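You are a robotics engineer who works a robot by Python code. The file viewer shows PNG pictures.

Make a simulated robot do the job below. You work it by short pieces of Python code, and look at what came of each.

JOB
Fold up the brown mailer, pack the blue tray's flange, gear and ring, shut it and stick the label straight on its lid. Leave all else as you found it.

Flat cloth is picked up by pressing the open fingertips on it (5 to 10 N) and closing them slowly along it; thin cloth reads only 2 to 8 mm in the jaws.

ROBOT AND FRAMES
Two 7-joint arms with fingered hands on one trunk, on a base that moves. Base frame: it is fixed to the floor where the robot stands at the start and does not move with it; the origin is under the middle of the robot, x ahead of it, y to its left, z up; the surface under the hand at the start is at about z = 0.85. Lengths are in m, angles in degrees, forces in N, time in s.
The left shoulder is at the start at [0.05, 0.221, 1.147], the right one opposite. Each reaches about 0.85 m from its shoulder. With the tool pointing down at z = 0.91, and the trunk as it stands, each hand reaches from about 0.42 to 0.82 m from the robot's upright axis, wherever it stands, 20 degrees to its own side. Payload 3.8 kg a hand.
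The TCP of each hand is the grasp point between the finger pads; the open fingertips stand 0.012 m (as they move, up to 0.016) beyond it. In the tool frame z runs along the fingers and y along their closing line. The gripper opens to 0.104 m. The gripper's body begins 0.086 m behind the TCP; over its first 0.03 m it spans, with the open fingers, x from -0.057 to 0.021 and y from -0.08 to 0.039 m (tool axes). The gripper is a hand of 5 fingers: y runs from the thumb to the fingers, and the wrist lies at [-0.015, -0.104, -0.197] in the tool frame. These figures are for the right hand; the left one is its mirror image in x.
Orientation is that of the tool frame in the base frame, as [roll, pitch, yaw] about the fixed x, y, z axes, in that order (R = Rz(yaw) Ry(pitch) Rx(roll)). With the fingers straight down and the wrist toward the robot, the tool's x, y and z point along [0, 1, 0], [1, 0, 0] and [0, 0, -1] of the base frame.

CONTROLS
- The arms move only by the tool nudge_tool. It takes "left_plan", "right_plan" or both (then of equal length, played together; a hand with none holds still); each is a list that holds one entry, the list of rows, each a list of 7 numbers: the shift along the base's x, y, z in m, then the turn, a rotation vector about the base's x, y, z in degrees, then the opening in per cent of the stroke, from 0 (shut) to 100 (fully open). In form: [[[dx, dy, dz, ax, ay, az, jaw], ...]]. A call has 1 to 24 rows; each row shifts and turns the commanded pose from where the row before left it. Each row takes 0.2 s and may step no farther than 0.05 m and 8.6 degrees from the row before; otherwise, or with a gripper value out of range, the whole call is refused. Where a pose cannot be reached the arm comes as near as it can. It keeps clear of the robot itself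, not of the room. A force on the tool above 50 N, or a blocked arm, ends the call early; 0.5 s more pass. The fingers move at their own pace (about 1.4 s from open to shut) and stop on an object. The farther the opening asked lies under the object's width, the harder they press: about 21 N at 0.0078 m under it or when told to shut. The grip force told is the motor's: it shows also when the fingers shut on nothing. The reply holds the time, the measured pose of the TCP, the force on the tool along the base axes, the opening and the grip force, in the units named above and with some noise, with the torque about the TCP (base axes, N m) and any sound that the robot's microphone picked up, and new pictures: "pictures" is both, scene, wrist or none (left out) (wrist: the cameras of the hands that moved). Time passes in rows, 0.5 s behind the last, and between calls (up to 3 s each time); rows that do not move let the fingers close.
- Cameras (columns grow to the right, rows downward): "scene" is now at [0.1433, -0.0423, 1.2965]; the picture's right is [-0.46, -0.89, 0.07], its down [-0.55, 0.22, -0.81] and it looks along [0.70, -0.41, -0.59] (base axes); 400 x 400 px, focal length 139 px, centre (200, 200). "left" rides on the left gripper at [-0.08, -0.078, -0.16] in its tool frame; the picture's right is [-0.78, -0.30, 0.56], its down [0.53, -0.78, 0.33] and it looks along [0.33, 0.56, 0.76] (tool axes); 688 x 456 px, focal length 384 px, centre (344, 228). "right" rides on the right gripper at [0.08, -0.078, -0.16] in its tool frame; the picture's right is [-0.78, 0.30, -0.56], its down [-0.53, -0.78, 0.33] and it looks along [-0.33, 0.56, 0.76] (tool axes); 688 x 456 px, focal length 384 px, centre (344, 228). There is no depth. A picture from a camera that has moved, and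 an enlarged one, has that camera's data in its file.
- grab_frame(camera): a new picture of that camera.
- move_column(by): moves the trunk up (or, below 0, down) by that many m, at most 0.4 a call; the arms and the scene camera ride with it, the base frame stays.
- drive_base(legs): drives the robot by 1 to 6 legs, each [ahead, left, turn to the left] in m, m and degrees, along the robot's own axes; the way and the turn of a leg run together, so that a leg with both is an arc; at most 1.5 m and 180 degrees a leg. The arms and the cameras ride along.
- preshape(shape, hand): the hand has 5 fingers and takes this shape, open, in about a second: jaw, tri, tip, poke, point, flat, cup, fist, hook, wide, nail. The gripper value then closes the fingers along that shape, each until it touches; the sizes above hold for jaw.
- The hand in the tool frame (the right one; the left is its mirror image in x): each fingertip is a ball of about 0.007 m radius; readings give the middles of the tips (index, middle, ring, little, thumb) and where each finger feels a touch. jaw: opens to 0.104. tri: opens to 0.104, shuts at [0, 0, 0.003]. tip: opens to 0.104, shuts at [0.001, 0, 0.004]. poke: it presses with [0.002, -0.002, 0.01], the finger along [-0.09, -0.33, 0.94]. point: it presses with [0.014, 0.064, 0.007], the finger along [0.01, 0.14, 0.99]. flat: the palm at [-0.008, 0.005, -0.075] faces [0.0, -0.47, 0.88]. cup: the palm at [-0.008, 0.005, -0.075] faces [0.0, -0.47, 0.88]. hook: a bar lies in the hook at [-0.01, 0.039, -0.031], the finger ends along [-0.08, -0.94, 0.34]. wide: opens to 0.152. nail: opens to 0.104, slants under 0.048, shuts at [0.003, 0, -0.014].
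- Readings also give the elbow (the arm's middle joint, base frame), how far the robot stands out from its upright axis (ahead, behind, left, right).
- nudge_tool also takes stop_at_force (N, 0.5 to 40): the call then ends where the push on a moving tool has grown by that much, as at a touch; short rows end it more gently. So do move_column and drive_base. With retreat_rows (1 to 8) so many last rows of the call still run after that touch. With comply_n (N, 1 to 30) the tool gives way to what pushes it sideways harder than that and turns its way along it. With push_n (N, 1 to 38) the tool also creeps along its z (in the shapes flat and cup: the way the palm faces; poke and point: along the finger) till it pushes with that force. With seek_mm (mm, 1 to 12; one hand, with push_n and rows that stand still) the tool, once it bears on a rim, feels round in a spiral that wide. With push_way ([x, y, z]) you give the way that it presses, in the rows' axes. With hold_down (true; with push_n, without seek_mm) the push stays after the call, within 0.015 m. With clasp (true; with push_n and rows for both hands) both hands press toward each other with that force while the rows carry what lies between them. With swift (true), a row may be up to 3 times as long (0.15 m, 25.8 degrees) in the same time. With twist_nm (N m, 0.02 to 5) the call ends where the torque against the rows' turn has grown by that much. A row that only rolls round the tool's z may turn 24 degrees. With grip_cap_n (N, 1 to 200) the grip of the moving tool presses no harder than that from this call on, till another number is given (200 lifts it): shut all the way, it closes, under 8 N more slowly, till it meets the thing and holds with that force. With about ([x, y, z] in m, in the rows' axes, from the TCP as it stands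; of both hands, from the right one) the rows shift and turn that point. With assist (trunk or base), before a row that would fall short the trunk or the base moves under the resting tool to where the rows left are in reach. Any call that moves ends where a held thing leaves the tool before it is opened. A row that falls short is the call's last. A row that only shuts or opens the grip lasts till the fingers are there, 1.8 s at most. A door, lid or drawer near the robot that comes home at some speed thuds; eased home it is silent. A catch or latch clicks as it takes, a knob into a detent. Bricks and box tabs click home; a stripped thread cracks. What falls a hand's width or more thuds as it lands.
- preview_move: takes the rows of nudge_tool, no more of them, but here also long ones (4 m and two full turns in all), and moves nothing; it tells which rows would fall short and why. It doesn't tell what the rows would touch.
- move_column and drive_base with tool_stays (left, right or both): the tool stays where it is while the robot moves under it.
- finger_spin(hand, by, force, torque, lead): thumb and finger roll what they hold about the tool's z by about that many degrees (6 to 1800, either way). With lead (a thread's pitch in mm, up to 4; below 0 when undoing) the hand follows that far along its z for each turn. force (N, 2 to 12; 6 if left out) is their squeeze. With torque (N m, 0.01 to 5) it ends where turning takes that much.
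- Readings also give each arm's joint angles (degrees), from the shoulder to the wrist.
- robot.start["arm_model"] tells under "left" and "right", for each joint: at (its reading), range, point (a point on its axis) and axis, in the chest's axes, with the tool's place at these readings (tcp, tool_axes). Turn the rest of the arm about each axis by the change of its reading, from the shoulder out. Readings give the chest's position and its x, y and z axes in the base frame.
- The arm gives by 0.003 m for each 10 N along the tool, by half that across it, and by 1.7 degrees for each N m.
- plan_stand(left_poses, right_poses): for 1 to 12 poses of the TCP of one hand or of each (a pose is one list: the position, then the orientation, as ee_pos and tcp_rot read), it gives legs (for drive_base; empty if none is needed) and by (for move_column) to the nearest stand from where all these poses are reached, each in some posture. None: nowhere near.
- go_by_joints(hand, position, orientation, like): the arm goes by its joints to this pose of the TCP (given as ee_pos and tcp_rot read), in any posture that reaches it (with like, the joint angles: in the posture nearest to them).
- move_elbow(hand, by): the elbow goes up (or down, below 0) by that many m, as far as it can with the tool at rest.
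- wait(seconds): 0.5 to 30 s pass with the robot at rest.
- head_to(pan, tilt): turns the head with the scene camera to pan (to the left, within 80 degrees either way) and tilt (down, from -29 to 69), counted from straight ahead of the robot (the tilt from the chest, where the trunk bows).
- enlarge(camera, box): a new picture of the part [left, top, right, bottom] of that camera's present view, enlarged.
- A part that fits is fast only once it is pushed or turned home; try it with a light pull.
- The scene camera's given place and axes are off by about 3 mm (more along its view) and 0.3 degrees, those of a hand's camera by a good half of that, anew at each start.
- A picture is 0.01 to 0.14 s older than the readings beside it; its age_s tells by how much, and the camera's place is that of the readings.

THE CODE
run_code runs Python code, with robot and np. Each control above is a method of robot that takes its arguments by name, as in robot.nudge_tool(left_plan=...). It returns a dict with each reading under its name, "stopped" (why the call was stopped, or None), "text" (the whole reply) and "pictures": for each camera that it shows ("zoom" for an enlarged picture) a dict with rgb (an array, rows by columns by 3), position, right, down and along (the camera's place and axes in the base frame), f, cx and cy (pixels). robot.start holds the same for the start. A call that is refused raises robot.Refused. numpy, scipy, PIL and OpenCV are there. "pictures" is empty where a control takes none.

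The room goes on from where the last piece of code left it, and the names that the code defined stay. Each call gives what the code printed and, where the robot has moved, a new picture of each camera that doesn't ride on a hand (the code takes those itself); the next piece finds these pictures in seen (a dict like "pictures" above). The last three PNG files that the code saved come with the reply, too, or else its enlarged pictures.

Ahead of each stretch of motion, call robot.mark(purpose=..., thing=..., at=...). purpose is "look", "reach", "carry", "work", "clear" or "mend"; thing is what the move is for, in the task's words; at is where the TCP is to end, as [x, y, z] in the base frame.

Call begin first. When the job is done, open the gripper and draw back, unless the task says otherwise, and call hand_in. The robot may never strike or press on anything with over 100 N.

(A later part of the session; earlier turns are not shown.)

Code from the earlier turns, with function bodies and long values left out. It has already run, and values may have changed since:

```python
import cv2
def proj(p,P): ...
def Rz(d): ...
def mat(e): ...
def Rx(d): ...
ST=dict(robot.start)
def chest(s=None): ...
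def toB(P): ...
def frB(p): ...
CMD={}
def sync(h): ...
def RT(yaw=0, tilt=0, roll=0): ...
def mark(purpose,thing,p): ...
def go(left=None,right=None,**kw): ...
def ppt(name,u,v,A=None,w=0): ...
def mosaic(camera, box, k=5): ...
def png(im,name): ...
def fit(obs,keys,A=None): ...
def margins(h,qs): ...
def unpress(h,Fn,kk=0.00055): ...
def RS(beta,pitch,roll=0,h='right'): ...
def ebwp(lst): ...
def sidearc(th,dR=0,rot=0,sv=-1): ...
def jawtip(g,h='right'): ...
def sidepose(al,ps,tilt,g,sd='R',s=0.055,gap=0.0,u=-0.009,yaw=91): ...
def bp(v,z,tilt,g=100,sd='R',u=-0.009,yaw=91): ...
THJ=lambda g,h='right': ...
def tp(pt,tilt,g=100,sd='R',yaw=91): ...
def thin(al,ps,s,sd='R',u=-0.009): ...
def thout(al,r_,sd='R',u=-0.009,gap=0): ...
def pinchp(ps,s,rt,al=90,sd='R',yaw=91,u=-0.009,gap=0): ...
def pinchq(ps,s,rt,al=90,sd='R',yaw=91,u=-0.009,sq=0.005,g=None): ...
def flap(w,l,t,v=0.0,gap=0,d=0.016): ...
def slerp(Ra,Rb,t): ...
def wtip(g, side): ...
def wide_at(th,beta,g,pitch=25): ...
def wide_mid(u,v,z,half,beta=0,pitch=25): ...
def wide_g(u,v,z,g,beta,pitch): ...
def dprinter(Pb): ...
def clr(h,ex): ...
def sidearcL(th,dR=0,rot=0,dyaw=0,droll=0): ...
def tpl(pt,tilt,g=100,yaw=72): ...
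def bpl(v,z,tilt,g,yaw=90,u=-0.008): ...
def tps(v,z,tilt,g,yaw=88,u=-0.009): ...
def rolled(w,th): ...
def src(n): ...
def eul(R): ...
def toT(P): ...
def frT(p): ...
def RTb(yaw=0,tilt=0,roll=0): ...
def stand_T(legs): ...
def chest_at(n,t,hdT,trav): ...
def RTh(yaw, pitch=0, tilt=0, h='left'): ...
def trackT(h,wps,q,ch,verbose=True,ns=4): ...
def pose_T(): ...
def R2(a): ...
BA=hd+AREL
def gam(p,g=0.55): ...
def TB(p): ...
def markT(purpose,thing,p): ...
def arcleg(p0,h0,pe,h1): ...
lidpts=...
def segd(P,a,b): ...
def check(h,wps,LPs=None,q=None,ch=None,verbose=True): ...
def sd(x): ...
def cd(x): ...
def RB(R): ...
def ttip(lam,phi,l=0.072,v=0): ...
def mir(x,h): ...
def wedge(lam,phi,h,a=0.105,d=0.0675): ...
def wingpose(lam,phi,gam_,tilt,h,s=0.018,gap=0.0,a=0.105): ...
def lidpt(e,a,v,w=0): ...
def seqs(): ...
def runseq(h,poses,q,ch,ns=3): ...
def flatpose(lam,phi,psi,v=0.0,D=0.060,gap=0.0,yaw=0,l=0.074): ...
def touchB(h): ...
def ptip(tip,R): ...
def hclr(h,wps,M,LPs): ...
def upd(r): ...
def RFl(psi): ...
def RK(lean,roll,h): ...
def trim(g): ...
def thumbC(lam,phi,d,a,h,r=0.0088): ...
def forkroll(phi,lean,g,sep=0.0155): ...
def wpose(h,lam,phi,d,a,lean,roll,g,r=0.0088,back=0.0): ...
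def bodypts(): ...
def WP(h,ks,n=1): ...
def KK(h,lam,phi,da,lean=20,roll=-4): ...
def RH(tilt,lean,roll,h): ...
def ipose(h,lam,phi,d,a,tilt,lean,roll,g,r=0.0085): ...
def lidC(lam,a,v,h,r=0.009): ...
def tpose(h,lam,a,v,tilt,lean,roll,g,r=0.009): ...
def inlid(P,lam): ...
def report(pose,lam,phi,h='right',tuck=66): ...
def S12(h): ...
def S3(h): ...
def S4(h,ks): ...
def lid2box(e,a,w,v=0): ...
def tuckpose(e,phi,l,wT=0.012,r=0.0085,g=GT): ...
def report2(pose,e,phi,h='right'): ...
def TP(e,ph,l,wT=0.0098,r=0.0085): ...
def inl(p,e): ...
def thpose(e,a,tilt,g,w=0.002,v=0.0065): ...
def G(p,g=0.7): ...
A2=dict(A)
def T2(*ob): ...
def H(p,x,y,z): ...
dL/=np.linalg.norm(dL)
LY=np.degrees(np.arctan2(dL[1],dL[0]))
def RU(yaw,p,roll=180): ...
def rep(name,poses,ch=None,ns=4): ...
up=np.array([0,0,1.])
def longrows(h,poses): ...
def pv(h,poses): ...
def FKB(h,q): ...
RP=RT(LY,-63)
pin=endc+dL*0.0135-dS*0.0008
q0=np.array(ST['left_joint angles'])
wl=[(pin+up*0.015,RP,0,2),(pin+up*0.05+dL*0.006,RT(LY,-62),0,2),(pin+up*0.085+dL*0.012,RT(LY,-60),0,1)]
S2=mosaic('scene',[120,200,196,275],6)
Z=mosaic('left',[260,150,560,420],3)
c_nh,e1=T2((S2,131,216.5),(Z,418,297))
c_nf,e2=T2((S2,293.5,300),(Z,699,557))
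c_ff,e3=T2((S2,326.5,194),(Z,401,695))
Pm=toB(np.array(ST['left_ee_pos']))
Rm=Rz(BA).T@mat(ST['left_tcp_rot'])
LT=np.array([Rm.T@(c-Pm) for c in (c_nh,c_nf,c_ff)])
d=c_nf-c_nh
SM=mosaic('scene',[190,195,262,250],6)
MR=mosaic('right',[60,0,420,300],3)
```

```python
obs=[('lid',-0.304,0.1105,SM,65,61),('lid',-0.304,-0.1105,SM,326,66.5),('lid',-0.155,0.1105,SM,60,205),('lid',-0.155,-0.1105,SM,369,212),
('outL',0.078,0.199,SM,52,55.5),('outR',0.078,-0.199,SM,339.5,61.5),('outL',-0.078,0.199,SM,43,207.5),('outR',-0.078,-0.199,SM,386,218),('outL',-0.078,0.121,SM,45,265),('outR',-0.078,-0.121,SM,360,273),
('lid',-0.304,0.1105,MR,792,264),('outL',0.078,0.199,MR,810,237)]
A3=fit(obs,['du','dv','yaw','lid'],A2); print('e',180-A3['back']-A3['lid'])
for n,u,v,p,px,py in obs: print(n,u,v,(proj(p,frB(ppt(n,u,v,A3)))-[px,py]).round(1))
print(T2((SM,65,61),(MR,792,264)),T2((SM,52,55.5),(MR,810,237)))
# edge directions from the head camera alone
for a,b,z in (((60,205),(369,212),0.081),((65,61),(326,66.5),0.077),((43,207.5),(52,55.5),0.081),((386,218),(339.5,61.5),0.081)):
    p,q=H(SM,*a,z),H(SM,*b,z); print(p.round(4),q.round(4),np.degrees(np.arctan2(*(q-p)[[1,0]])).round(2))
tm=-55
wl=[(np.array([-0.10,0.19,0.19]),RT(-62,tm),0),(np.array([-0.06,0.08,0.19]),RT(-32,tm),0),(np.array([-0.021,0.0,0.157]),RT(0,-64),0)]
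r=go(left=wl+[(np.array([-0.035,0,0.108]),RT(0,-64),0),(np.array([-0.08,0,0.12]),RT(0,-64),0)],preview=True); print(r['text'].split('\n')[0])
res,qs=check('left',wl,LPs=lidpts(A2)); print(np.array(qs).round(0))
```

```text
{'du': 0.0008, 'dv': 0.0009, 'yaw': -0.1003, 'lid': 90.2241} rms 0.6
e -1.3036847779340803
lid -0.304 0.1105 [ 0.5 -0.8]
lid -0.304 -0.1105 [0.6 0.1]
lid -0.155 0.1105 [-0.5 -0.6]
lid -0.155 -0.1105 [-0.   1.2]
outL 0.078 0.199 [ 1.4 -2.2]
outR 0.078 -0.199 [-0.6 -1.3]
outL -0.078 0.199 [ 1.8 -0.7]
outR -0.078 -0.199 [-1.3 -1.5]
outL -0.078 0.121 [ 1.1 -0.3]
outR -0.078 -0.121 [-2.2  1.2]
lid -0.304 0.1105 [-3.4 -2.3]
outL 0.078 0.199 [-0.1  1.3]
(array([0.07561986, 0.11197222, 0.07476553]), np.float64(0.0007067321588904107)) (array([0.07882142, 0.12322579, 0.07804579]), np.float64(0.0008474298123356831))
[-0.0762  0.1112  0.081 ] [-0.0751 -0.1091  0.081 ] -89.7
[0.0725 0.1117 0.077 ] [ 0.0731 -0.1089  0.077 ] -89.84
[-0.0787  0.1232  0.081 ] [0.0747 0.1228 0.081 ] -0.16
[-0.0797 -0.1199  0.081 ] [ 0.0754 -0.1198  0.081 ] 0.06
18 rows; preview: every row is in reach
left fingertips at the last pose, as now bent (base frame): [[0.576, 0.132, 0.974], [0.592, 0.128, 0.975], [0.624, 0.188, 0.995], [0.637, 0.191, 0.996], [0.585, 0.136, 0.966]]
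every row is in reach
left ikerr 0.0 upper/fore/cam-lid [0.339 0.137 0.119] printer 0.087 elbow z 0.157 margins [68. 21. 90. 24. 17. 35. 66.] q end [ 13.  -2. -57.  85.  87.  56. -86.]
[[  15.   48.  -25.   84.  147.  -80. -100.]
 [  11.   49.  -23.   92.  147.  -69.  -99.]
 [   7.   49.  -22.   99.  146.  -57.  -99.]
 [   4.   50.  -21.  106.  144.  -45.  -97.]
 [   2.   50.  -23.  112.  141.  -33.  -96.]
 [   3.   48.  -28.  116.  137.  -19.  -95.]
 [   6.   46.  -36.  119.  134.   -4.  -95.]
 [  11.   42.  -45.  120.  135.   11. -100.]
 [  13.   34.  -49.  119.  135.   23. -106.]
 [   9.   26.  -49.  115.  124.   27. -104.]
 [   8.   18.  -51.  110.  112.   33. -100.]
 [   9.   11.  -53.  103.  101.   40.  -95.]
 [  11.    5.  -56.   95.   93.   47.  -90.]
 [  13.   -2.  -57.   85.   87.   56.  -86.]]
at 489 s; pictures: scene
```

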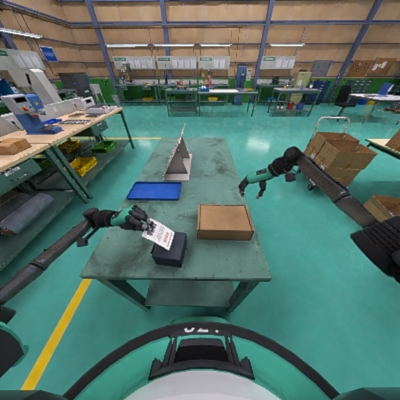

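```python
mark('carry','label',wl[-1][0])
r=go(left=wl)
SM=mosaic('scene',[190,190,262,262],6); png(cv2.resize(G(SM,0.9),None,fx=2,fy=2,interpolation=cv2.INTER_CUBIC),'a.png')
MR=mosaic('right',[0,0,400,300],3); png(G(MR,0.9),'b.png')
Z=mosaic('left',[260,150,560,420],3); png(G(Z,0.9),'c.png'); print(touchB('left'))
Pm=toB(np.array(ST['left_ee_pos'])); Rm=Rz(BA).T@mat(ST['left_tcp_rot']); print((LT@Rm.T+Pm).round(4))
```

```text
t 492.2 stopped: None
  >> left joints allow a turn about the tool's z of: [80.0, -20.0]
  >> stops so far: 1
left box [-0.0206  0.0015  0.1586] F(box) [-0.3 -0.1  0.2] w 0.0 g 11.7 tri q [17.9, 0.3, -62.9, 84.3, 92.6, 61.0, -85.4] elb [-0.41  0.29  0.17]
    left_touch [[-0.008, 0.0004, 0.0024], [0.0085, 0.0012, 0.0025], None, None, [0.0001, 0.0005, 0.0035]]
    left joints allow a turn about the tool's z of [80.0, -20.0]
    idx [-0.0166 -0.0069  0.1604] thumb [-0.0213  0.0017  0.1524]
    left cmd-meas mm [-0.4 -1.5 -1.6] deg 0.7
[array([-0.0182, -0.0065,  0.1579]), array([-0.0178,  0.01  ,  0.1586]), None, None, array([-0.0172,  0.0016,  0.1576])]
[[-0.0333 -0.0361  0.1666]
 [ 0.0541 -0.0347  0.0954]
 [ 0.054   0.0407  0.0969]]
at 492 s; pictures: scene, a.png, b.png, c.png
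```

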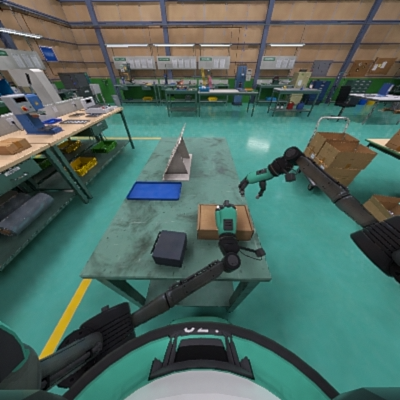

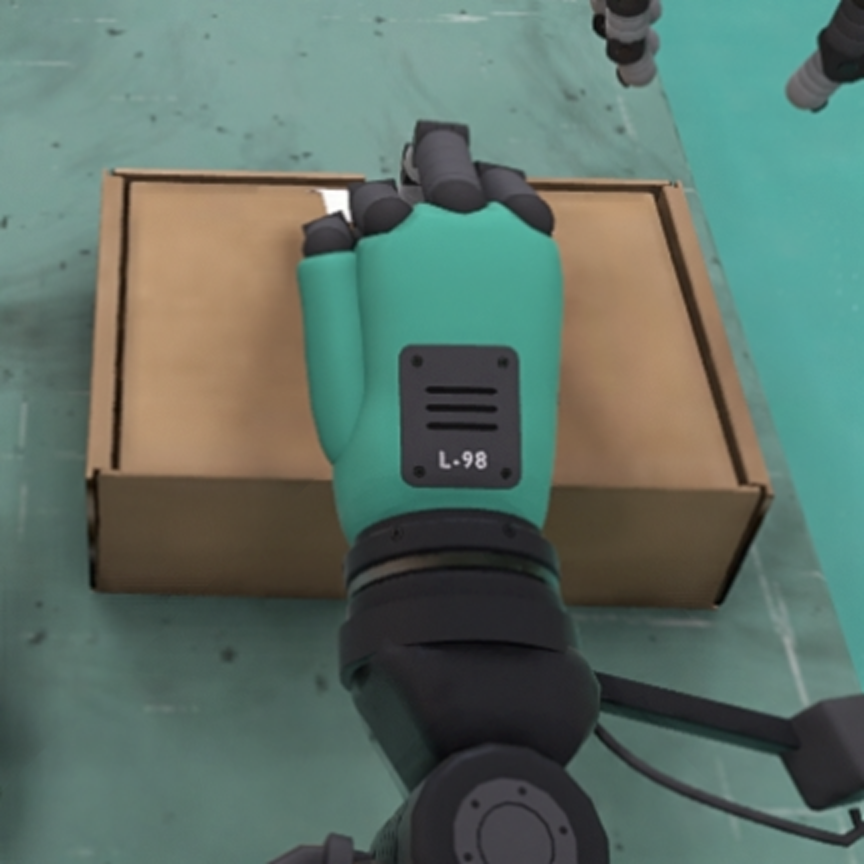

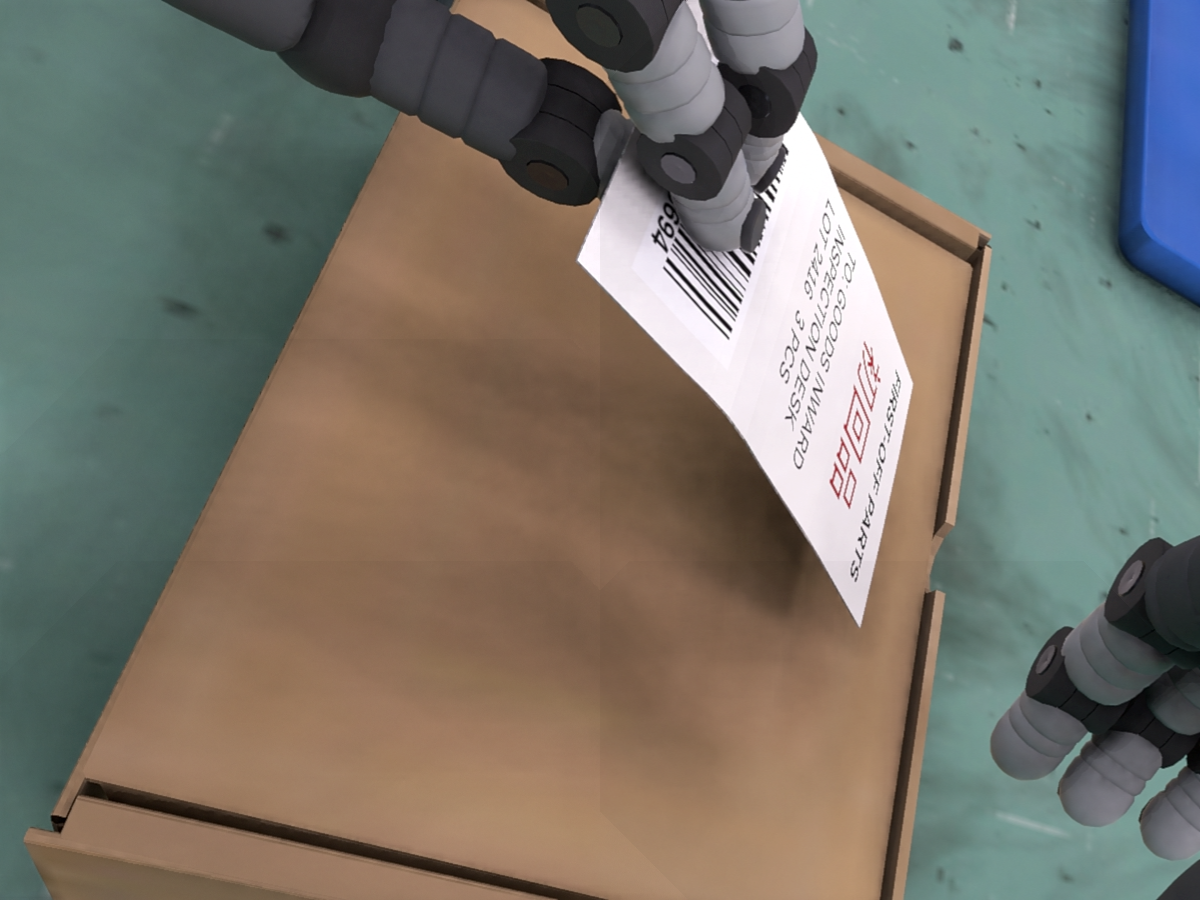

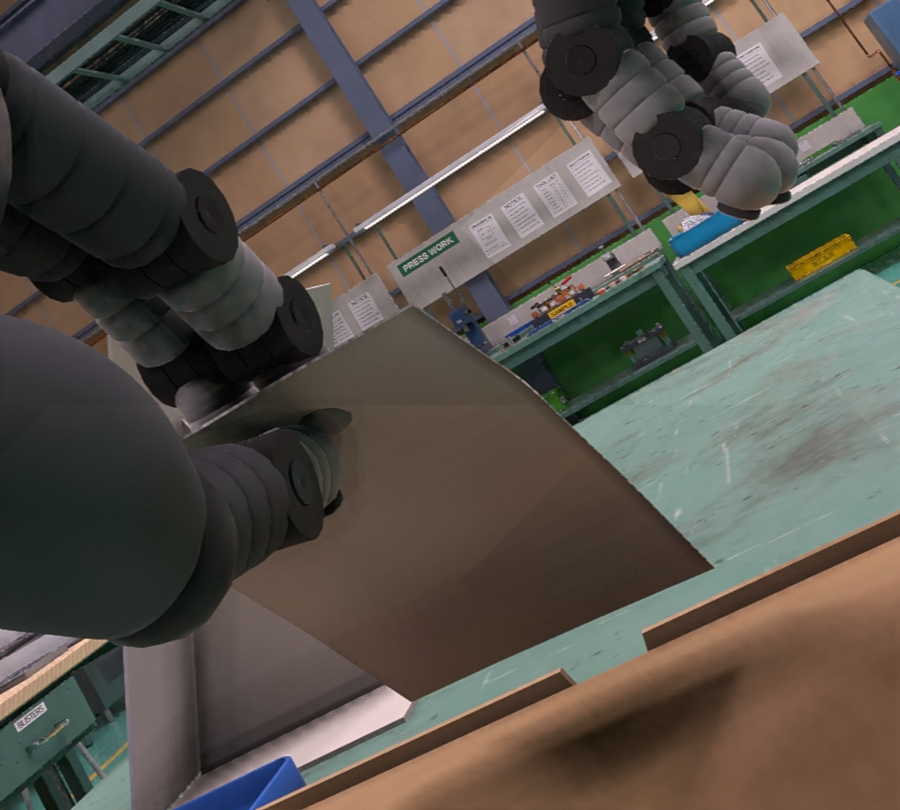

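```python
c_nh,e1=T2((MR,578,262),(Z,411,306)); c_nf,e2=T2((MR,860,627),(Z,713,567)); c_ff,e3=T2((MR,912,383),(Z,412,702))
print(c_nh.round(4),c_nf.round(4),c_ff.round(4),round(e1,4),round(e2,4),round(e3,4))
d=c_ff-c_nf; print('far edge yaw',np.degrees(np.arctan2(d[1],d[0])),'roll',np.degrees(np.arcsin(d[2]/np.linalg.norm(d))),np.linalg.norm(d))
d=c_nf-c_nh; print('side edge yaw',np.degrees(np.arctan2(d[1],d[0])),'slope',np.degrees(np.arcsin(d[2]/np.linalg.norm(d))),np.linalg.norm(d))
print('hinge1',T2((MR,727,415),(Z,522,378)))
print('notch',T2((MR,955,524),(Z,563,670)),T2((MR,944,593),(Z,643,630)))
print(Rm.round(3))
for a,b,z in (((989,247),(911,880),0.079),((972,264),(882,890),0.076),((100,785),(640,898),0.079)):
    p,q=H(MR,*a,z),H(MR,*b,z); print(p.round(4),q.round(4),np.degrees(np.arctan2(*(q-p)[[1,0]])).round(2))
```

```text
[-0.032  -0.0343  0.1649] [ 0.0534 -0.0362  0.0922] [0.0553 0.0386 0.0938] 0.0003 0.0002 0.0003
far edge yaw 88.532273182119 roll 1.1860121321872947 0.07481695591530911
side edge yaw -1.2801428499084768 slope -40.37163367554738 0.11214724013481611
hinge1 (array([-0.00022305, -0.03557489,  0.14639045]), np.float64(0.00037696705010290026))
notch (array([0.08075519, 0.01222246, 0.07922042]), np.float64(0.00046936716047145583)) (array([ 0.08023608, -0.01001207,  0.07960911]), np.float64(2.9668634400336864e-05))
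[[-0.007  0.429  0.903]
 [ 1.     0.005  0.006]
 [-0.002  0.903 -0.429]]
[0.0794 0.1189 0.079 ] [ 0.0824 -0.0891  0.079 ] -89.17
[0.0758 0.1116 0.076 ] [ 0.0767 -0.0923  0.076 ] -89.75
[-0.0706 -0.1097  0.079 ] [ 0.0213 -0.1078  0.079 ] 1.2
at 492 s; pictures: none, as the robot has not moved
```

```python
def RL(t): return Rz(BA)@Rz(1.8)@Rx(-0.9)@Rz(BA).T@RT(0,t)
V=-0.001
wl=[(np.array([-0.0175,V,0.149]),RL(-64),0,2),(np.array([-0.0172,V,0.1405]),RL(-64),0,2),(np.array([-0.026,V,0.128]),RL(-63),0,2),(np.array([-0.030,V,0.118]),RL(-61),0,2),(np.array([-0.0315,V,0.1105]),RL(-60),0,2)]
RW2=RT(88,-1.5)
wr=[(np.array([0.052,-0.07,0.152]),RT(82,0),36,5),(np.array([0.039,0.001,0.112]),RW2,30,5)]
r=go(left=wl,right=wr,preview=True); print(r['text'].split('\n')[0])
if 'every row is in reach' in r['text']:
    mark('carry','label',wl[-1][0])
    r=go(left=wl,right=wr)
    MR=mosaic('right',[100,60,560,420],2); png(G(MR,0.9),'b.png')
    Z=mosaic('left',[260,150,560,420],3); png(G(Z,0.9),'c.png'); print(touchB('left'))
    SM=mosaic('scene',[190,190,262,262],6); png(cv2.resize(G(SM,0.9),None,fx=2,fy=2,interpolation=cv2.INTER_CUBIC),'a.png')
```

```text
10 rows; preview: every row is in reach
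left fingertips at the last pose, as now bent (base frame): [[0.564, 0.086, 0.964], [0.58, 0.082, 0.964], [0.611, 0.14, 0.99], [0.623, 0.144, 0.991], [0.573, 0.09, 0.956]]
right fingertips at the last pose, as now bent (base frame): [[0.589, 0.019, 0.959], [0.584, 0.003, 0.959], [0.58, -0.013, 0.963], [0.577, -0.027, 0.975], [0.527, 0.031, 0.959]]
every row is in reach
t 495.4 stopped: None
  >> left joints allow a turn about the tool's z of: [80.0, -20.0]
  >> right joints allow a turn about the tool's z of: [200.0, -30.0]
  >> stops so far: 1
left box [-0.03   -0.0002  0.1116] F(box) [-0.5  1.   0. ] w 0.0001 g 11.8 tri q [15.6, -1.9, -62.9, 78.7, 92.0, 62.6, -81.9] elb [-0.42  0.28  0.17]
    left_touch [[-0.0074, 0.0005, 0.003], [0.0092, 0.0004, 0.0032], None, None, [-0.0003, -0.0001, 0.0028]]
    left joints allow a turn about the tool's z of [80.0, -20.0]
    idx [-0.0257 -0.0084  0.1132] thumb [-3.120e-02 -1.000e-04  1.055e-01]
right box [0.0382 0.002  0.1117] F(box) [-0.2 -0.7 -0.5] w 0.0303 g 0.1 jaw q [56.3, 27.0, -49.6, 63.2, 86.7, -76.3, -65.3] elb [-0.26 -0.23  0.31]
    right joints allow a turn about the tool's z of [200.0, -30.0]
    idx [0.0328 0.0243 0.1073] thumb [ 0.0368 -0.0213  0.1077]
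    left cmd-meas mm [-1.5 -0.8 -1.1] deg 0.5
    right cmd-meas mm [ 0.8 -1.   0.3] deg 0.5
[array([-0.0269, -0.0075,  0.1107]), array([-0.0274,  0.0091,  0.1102]), None, None, array([-0.0276, -0.0004,  0.1101])]
at 495 s; pictures: scene, b.png, c.png, a.png
```

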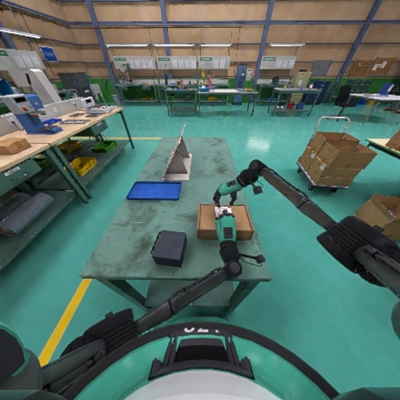

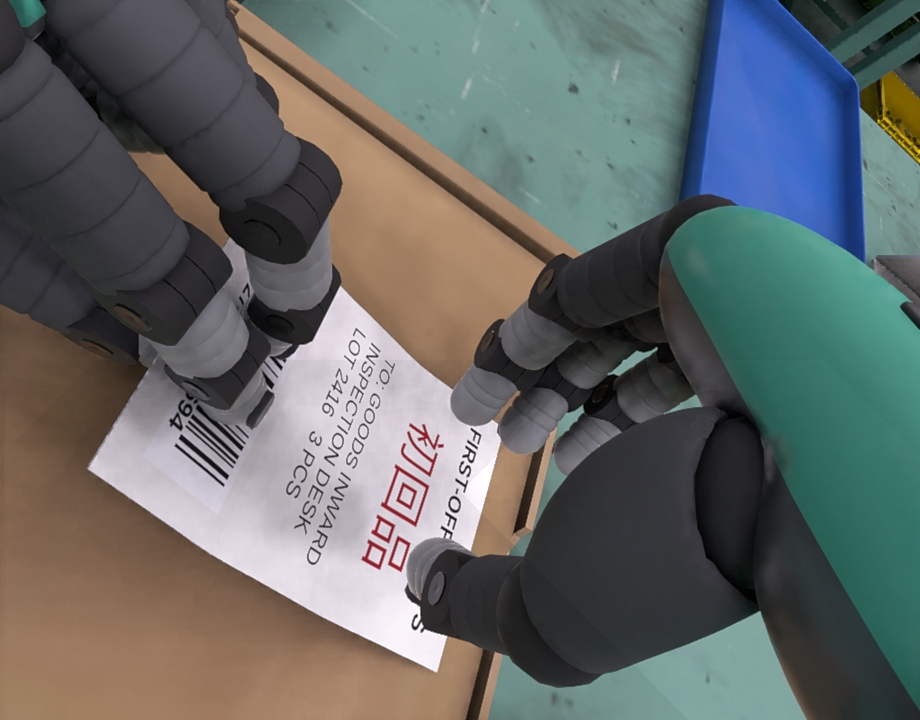

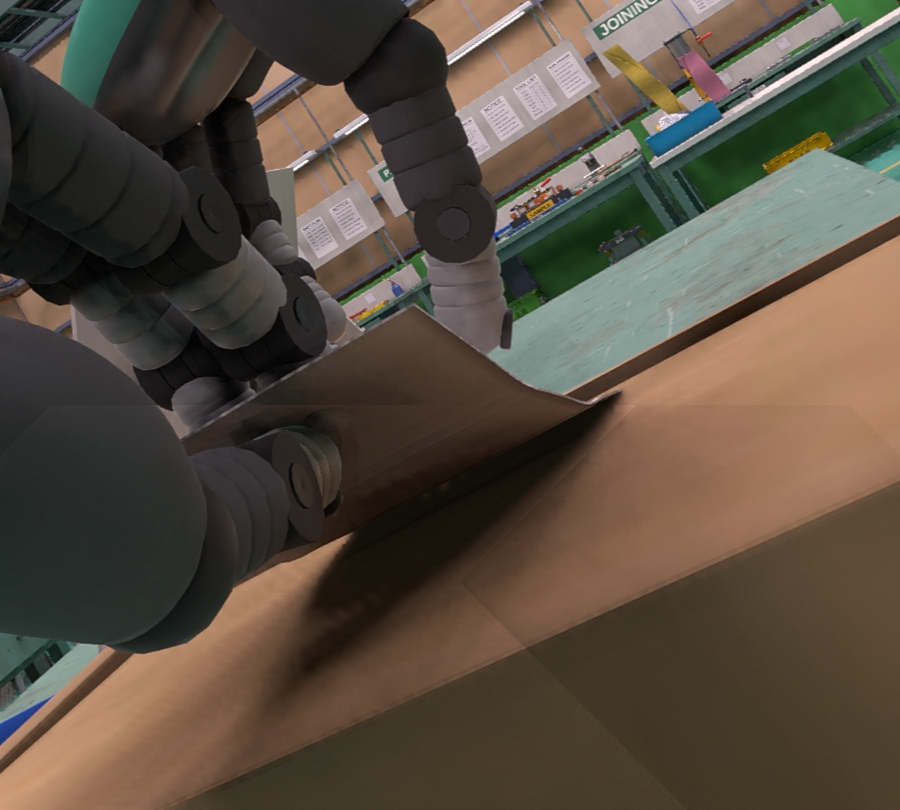

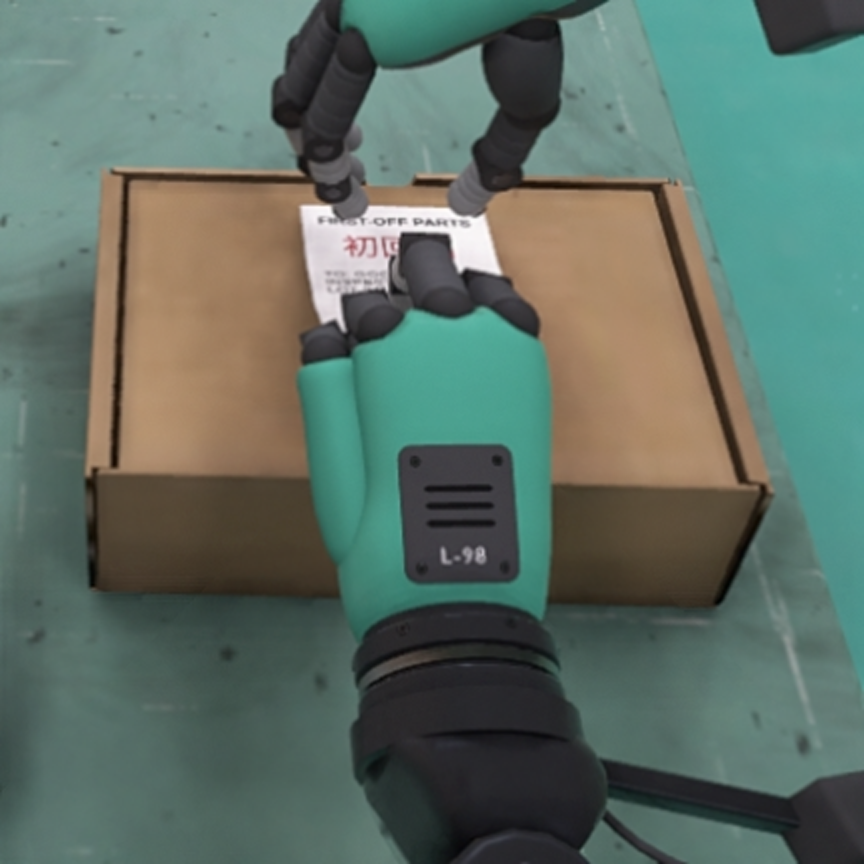

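```python
def ang(p,a,b,z):
    P,Q=H(p,*a,z),H(p,*b,z); print(P.round(4),Q.round(4),np.degrees(np.arctan2(*(Q-P)[[1,0]])).round(2))
ang(MR,(437,671),(500,441),0.0765); ang(MR,(466,718),(531,455),0.0765)
print(T2((MR,437,671),(Z,621,392)),T2((MR,88,468),(Z,413,306)),T2((MR,314,613),(Z,585,403)))
S3=mosaic('scene',[205,200,240,222],6); png(cv2.resize(G(S3,1.0),None,fx=5,fy=5,interpolation=cv2.INTER_CUBIC),'a.png')
ang(SM,(150,102.5),(243,104),0.0765); ang(SM,(65,90),(326,95.5),0.076)
```

```text
[ 0.063  -0.0368  0.0765] [0.0623 0.0342 0.0765] 90.6
[ 0.0755 -0.0447  0.0765] [0.0748 0.0355 0.0765] 90.5
(array([ 0.06392577, -0.03598483,  0.07480002]), np.float64(0.0004223409283665689)) (array([-0.04071814, -0.03687987,  0.11842888]), np.float64(0.0005448895262395565)) (array([ 0.02177327, -0.03684254,  0.08369388]), np.float64(0.0004032506946186735))
[0.0609 0.0399 0.0765] [ 0.0617 -0.0377  0.0765] -89.44
[0.0738 0.1116 0.076 ] [ 0.0744 -0.1093  0.076 ] -89.85
at 495 s; pictures: a.png
```

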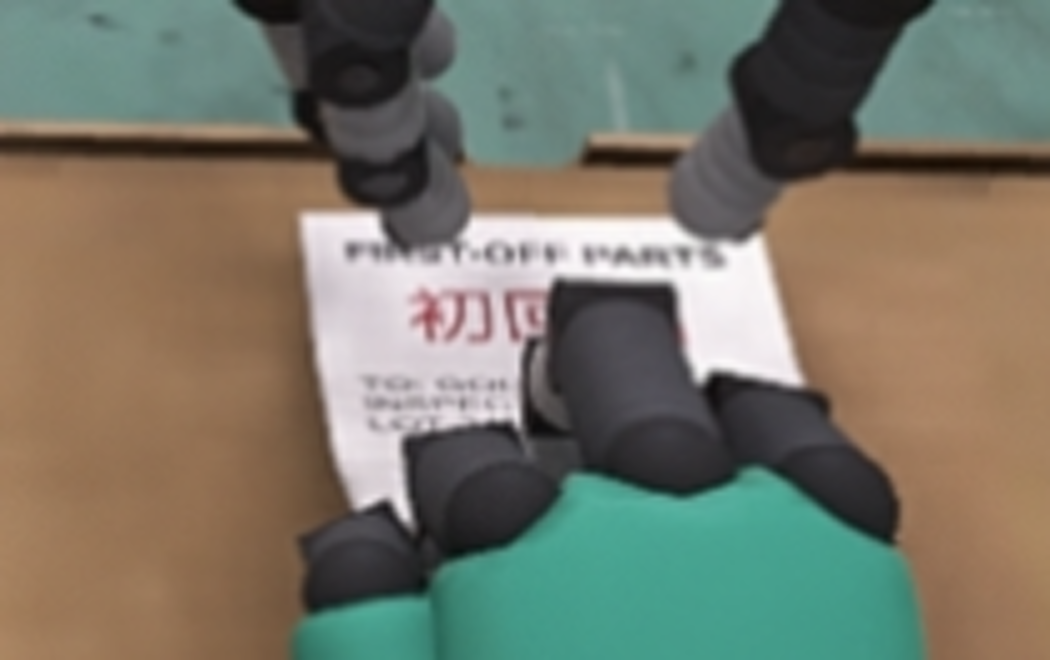

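```python
mark('work','label',[0.040,0.001,0.087])
r=go(right=[(np.array([0.040,0.0005,0.094]),RW2,30,1),(np.array([0.040,0.0005,0.080]),RW2,30,4)],stop_at_force=5)
print(touchB('right'),ST['left_contact_force'],ST['left_grasp_force'])
MR=mosaic('right',[100,60,560,420],2); png(G(MR,0.9),'b.png')
Z=mosaic('left',[260,150,560,420],3); png(G(Z,0.9),'c.png')
```

```text
t 497.3 stopped: stopped in row 4 (right hand): the force on the tool changed by as much as was asked; the commanded pose now lies on the row's line, as far along as the tool got
  >> right joints allow a turn about the tool's z of: [200.0, -30.0]
  >> stops so far: 1
  >> stopped in row 4 (right hand): the force on the tool changed by as much as was asked; the commanded pose now lies on the row's line, as far along as the tool got
right box [0.0398 0.0012 0.0898] F(box) [-0.2  1.   0.8] w 0.0308 g 0.0 jaw q [55.3, 25.6, -49.8, 60.0, 86.2, -74.9, -68.1] elb [-0.26 -0.22  0.3 ]
    right_touch [None, None, None, None, [0.004, -0.0267, 0.0121]]
    right joints allow a turn about the tool's z of [200.0, -30.0]
    idx [0.0345 0.0235 0.0854] thumb [ 0.0384 -0.0221  0.0858]
    right cmd-meas mm [0. 0. 0.] deg 0.0
[None, None, None, None, array([ 0.0348, -0.0251,  0.0772])] [0.5, 0.3, 1.1] 12.1
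at 497 s; pictures: scene, b.png, c.png
```

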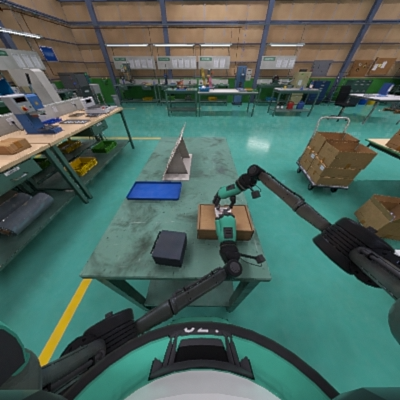

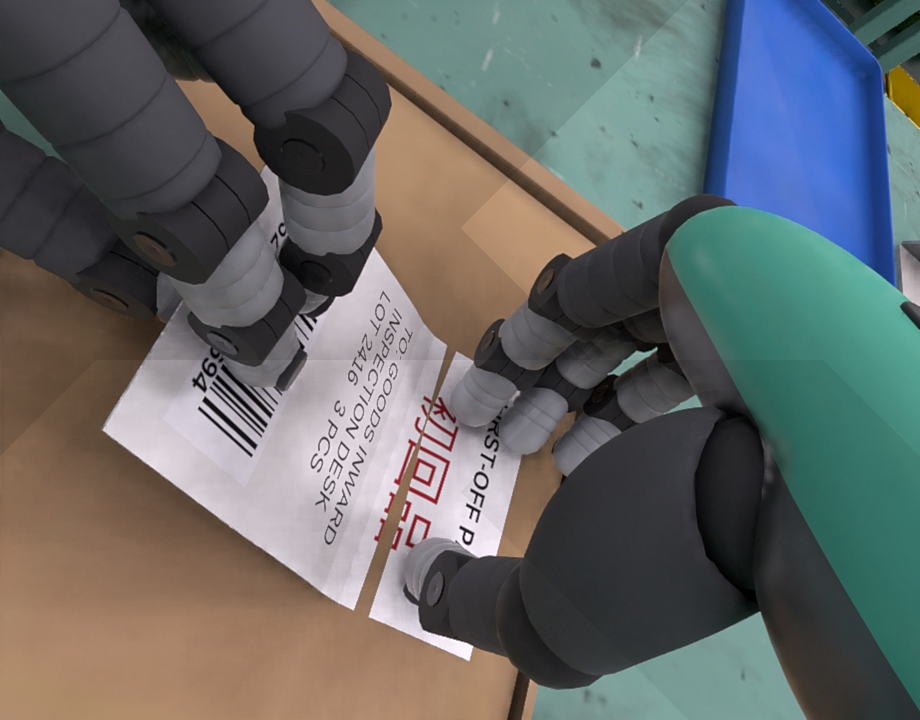

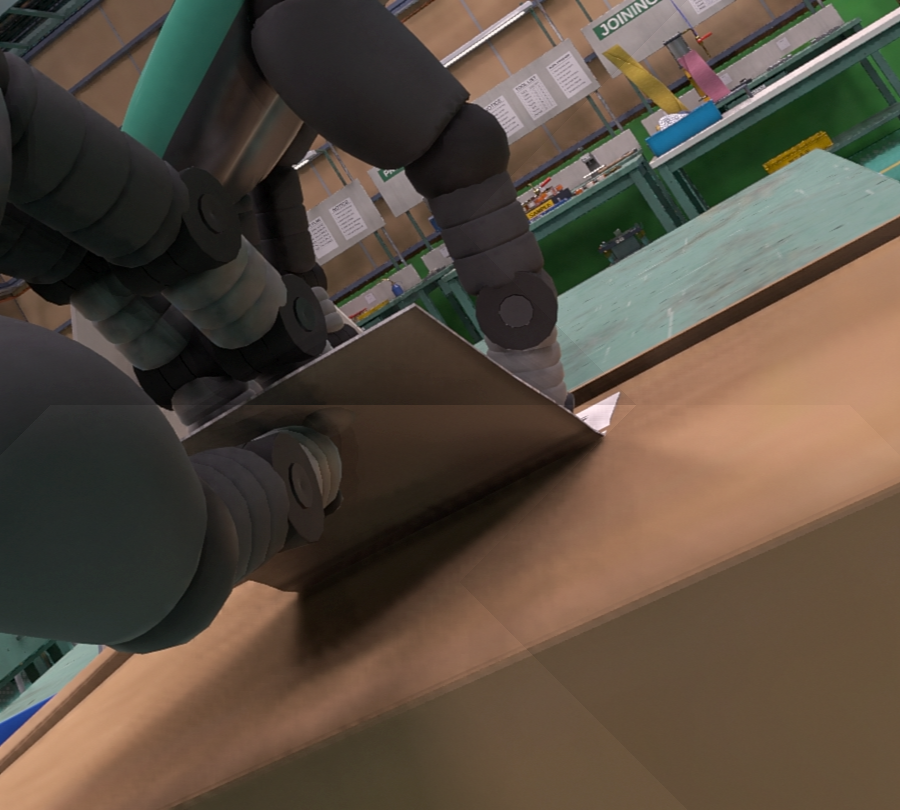

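```python
sync('right'); Pr=toB(CMD['right'][0])
wl=[(np.array([-0.0305,V,0.1115]),RL(-60),0,1),(np.array([-0.0305,V,0.117]),RL(-60),16,2),(np.array([-0.045,V,0.119]),RL(-60),22,2),(np.array([-0.085,0.005,0.128]),RL(-60),30,2),(np.array([-0.15,0.06,0.19]),RT(-12,-56),100,4)]
wr=[(Pr-up*0.003,None,30,1),(Pr-up*0.003,None,30,10)]
r=go(left=wl,right=wr,preview=True); print(r['text'].split('\n')[0])
if 'every row is in reach' in r['text']:
    mark('clear','label',wl[-1][0])
    r=go(left=wl,right=wr)
    MR=mosaic('right',[60,60,520,420],2); png(G(MR,0.9),'b.png')
    Z=mosaic('left',[260,150,560,420],3); png(G(Z,0.9),'c.png'); print(touchB('right'))
    SM=mosaic('scene',[190,190,262,262],6); png(cv2.resize(G(SM,0.9),None,fx=2,fy=2,interpolation=cv2.INTER_CUBIC),'a.png')
```

```text
11 rows; preview: every row is in reach
left fingertips at the last pose, as now bent (base frame): [[0.652, 0.187, 1.043], [0.667, 0.179, 1.044], [0.709, 0.227, 1.074], [0.722, 0.228, 1.076], [0.662, 0.19, 1.035]]
right fingertips at the last pose, as now bent (base frame): [[0.58, 0.021, 0.933], [0.576, 0.004, 0.933], [0.572, -0.011, 0.937], [0.569, -0.027, 0.949], [0.535, 0.028, 0.933]]
every row is in reach
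t 499.9 stopped: None
  >> left joints allow a turn about the tool's z of: [70.0, -40.0]
  >> right joints allow a turn about the tool's z of: [200.0, -30.0]
  >> stops so far: 1
left box [-0.1493  0.0634  0.1921] F(box) [-0.2  0.1  0. ] w 0.1034 g 0.2 tri q [2.9, 25.7, -64.9, 126.1, 107.3, 56.3, -103.7] elb [-0.49  0.42  0.17]
    left_touch [None, None, None, None, [-0.0014, -0.0675, 0.0018]]
    left joints allow a turn about the tool's z of [70.0, -40.0]
    idx [-0.1178  0.0477  0.2381] thumb [-0.1918  0.0701  0.1359]
right box [0.0387 0.0018 0.0881] F(box) [-0.8  2.2  4. ] w 0.0321 g 0.2 jaw q [55.0, 25.6, -49.8, 60.1, 86.2, -74.7, -68.1] elb [-0.26 -0.22  0.3 ]
    right_touch [None, None, None, None, [0.0039, -0.0264, 0.0123]]
    right joints allow a turn about the tool's z of [200.0, -30.0]
    idx [0.0334 0.0242 0.0837] thumb [ 0.0374 -0.0214  0.0841]
    left cmd-meas mm [-0.7 -3.4 -2.1] deg 0.3
    right cmd-meas mm [ 1.1 -0.7 -1.3] deg 0.0
[None, None, None, None, array([ 0.0339, -0.0241,  0.0753])]
at 502 s; pictures: scene, b.png, c.png, a.png
```

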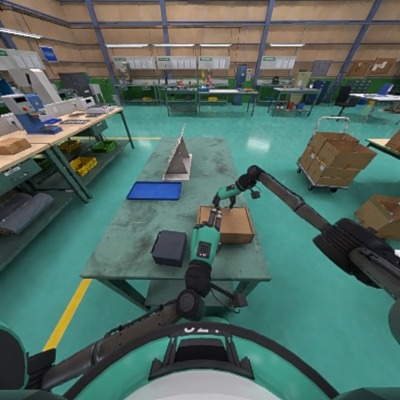

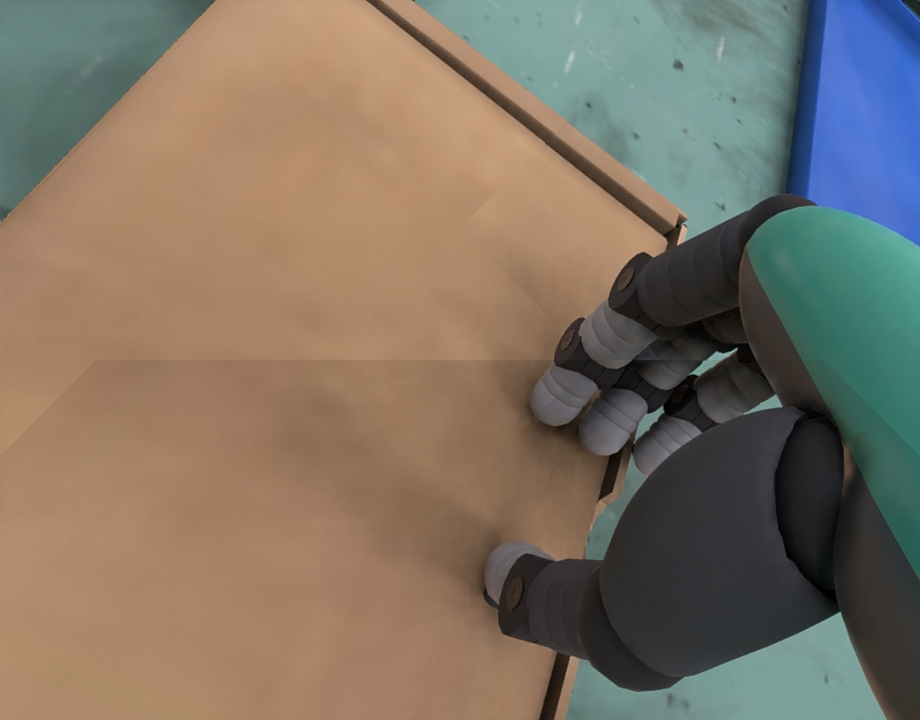

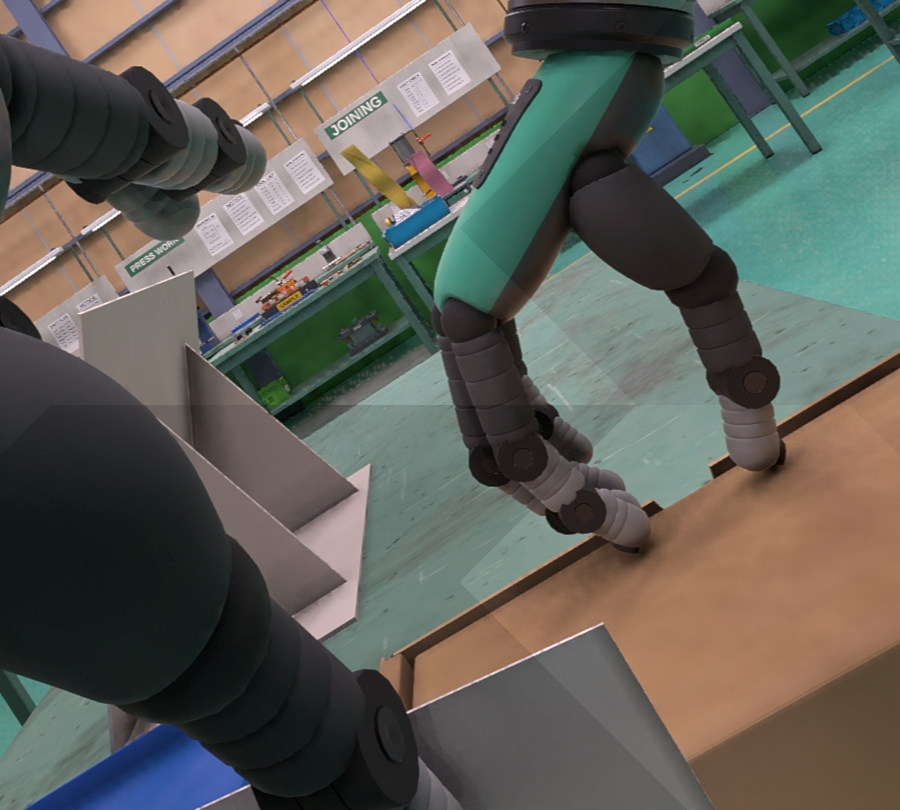

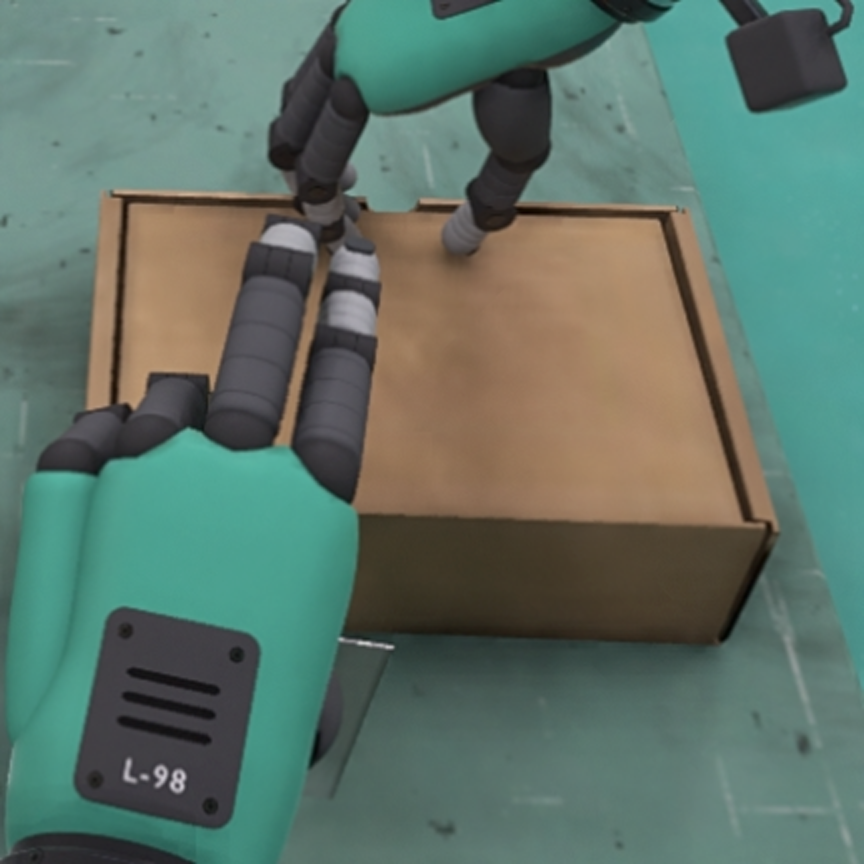

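```python
LL=robot.grab_frame(camera='left')['pictures']['left']; png(cv2.resize(G(LL,0.8),None,fx=2,fy=2,interpolation=cv2.INTER_CUBIC),'a.png')
RR=robot.grab_frame(camera='right')['pictures']['right']; png(cv2.resize(G(RR,0.8),None,fx=2,fy=2,interpolation=cv2.INTER_CUBIC),'b.png')
SM=mosaic('scene',[170,195,270,300],6); png(cv2.resize(G(SM,0.7),None,fx=1.6,fy=1.6,interpolation=cv2.INTER_CUBIC),'c.png')
print(r['text'])
```

```text
time: 499.9
left_ee_pos: [0.6639, 0.1882, 1.0421]
left_tcp_rot: [123.9, -0.2, -25.9]
left_contact_force: [0.2, 0.2, 0.0]
left_wrist_torque: [-0.01, 0.01, -0.02]
left_grip_width: 0.1034
left_grasp_force: 0.2
left_shape: tri
left_fingertips: [[-0.0088, 0.0572, 0.0026], [0.0083, 0.0583, 0.0042], [0.0249, -0.0074, -0.0561], [0.0365, -0.0073, -0.0615], [-0.0023, -0.0706, -0.0043]]
left_touch: [-, -, -, -, [-0.0014, -0.0675, 0.0018]]
left_joint angles: [2.9, 25.7, -64.9, 126.1, 107.3, 56.3, -103.7]
left_elbow: [1.0947, 0.4307, 1.0211]
right_ee_pos: [0.5584, 0.0208, 0.9381]
right_tcp_rot: [178.9, 0.1, 73.7]
right_contact_force: [2.3, 0.2, 4.0]
right_wrist_torque: [0.08, 0.1, -0.06]
right_grip_width: 0.0321
right_grasp_force: 0.2
right_shape: jaw
right_fingertips: [[0.0062, 0.022, 0.0048], [-0.0113, 0.0233, 0.0036], [-0.0269, 0.0232, -0.0009], [-0.0426, 0.0249, -0.0121], [0.0005, -0.0234, 0.0036]]
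right_touch: [-, -, -, -, [0.0039, -0.0264, 0.0123]]
right_joint angles: [55.0, 25.6, -49.8, 60.1, 86.2, -74.7, -68.1]
right_elbow: [0.4144, 0.3655, 1.1498]
left joints allow a turn about the tool's z of: [70.0, -40.0]
right joints allow a turn about the tool's z of: [200.0, -30.0]
trunk travel left (down, up): [-0.365, 0.092]
robot x, y, heading: [0.7883, 0.5377, -102.2]
stands out: [0.617, 0.388, 0.391, 0.404]
chest position: [0.7925, 0.5603, 1.2944]
chest axes: [[-0.211, -0.9772, -0.0231], [0.9775, -0.211, -0.0008], [-0.0041, -0.0227, 0.9997]]
head pan, tilt: [-0.1, 42.1]
stops so far: 1
at 502 s; pictures: a.png, b.png, c.png
```

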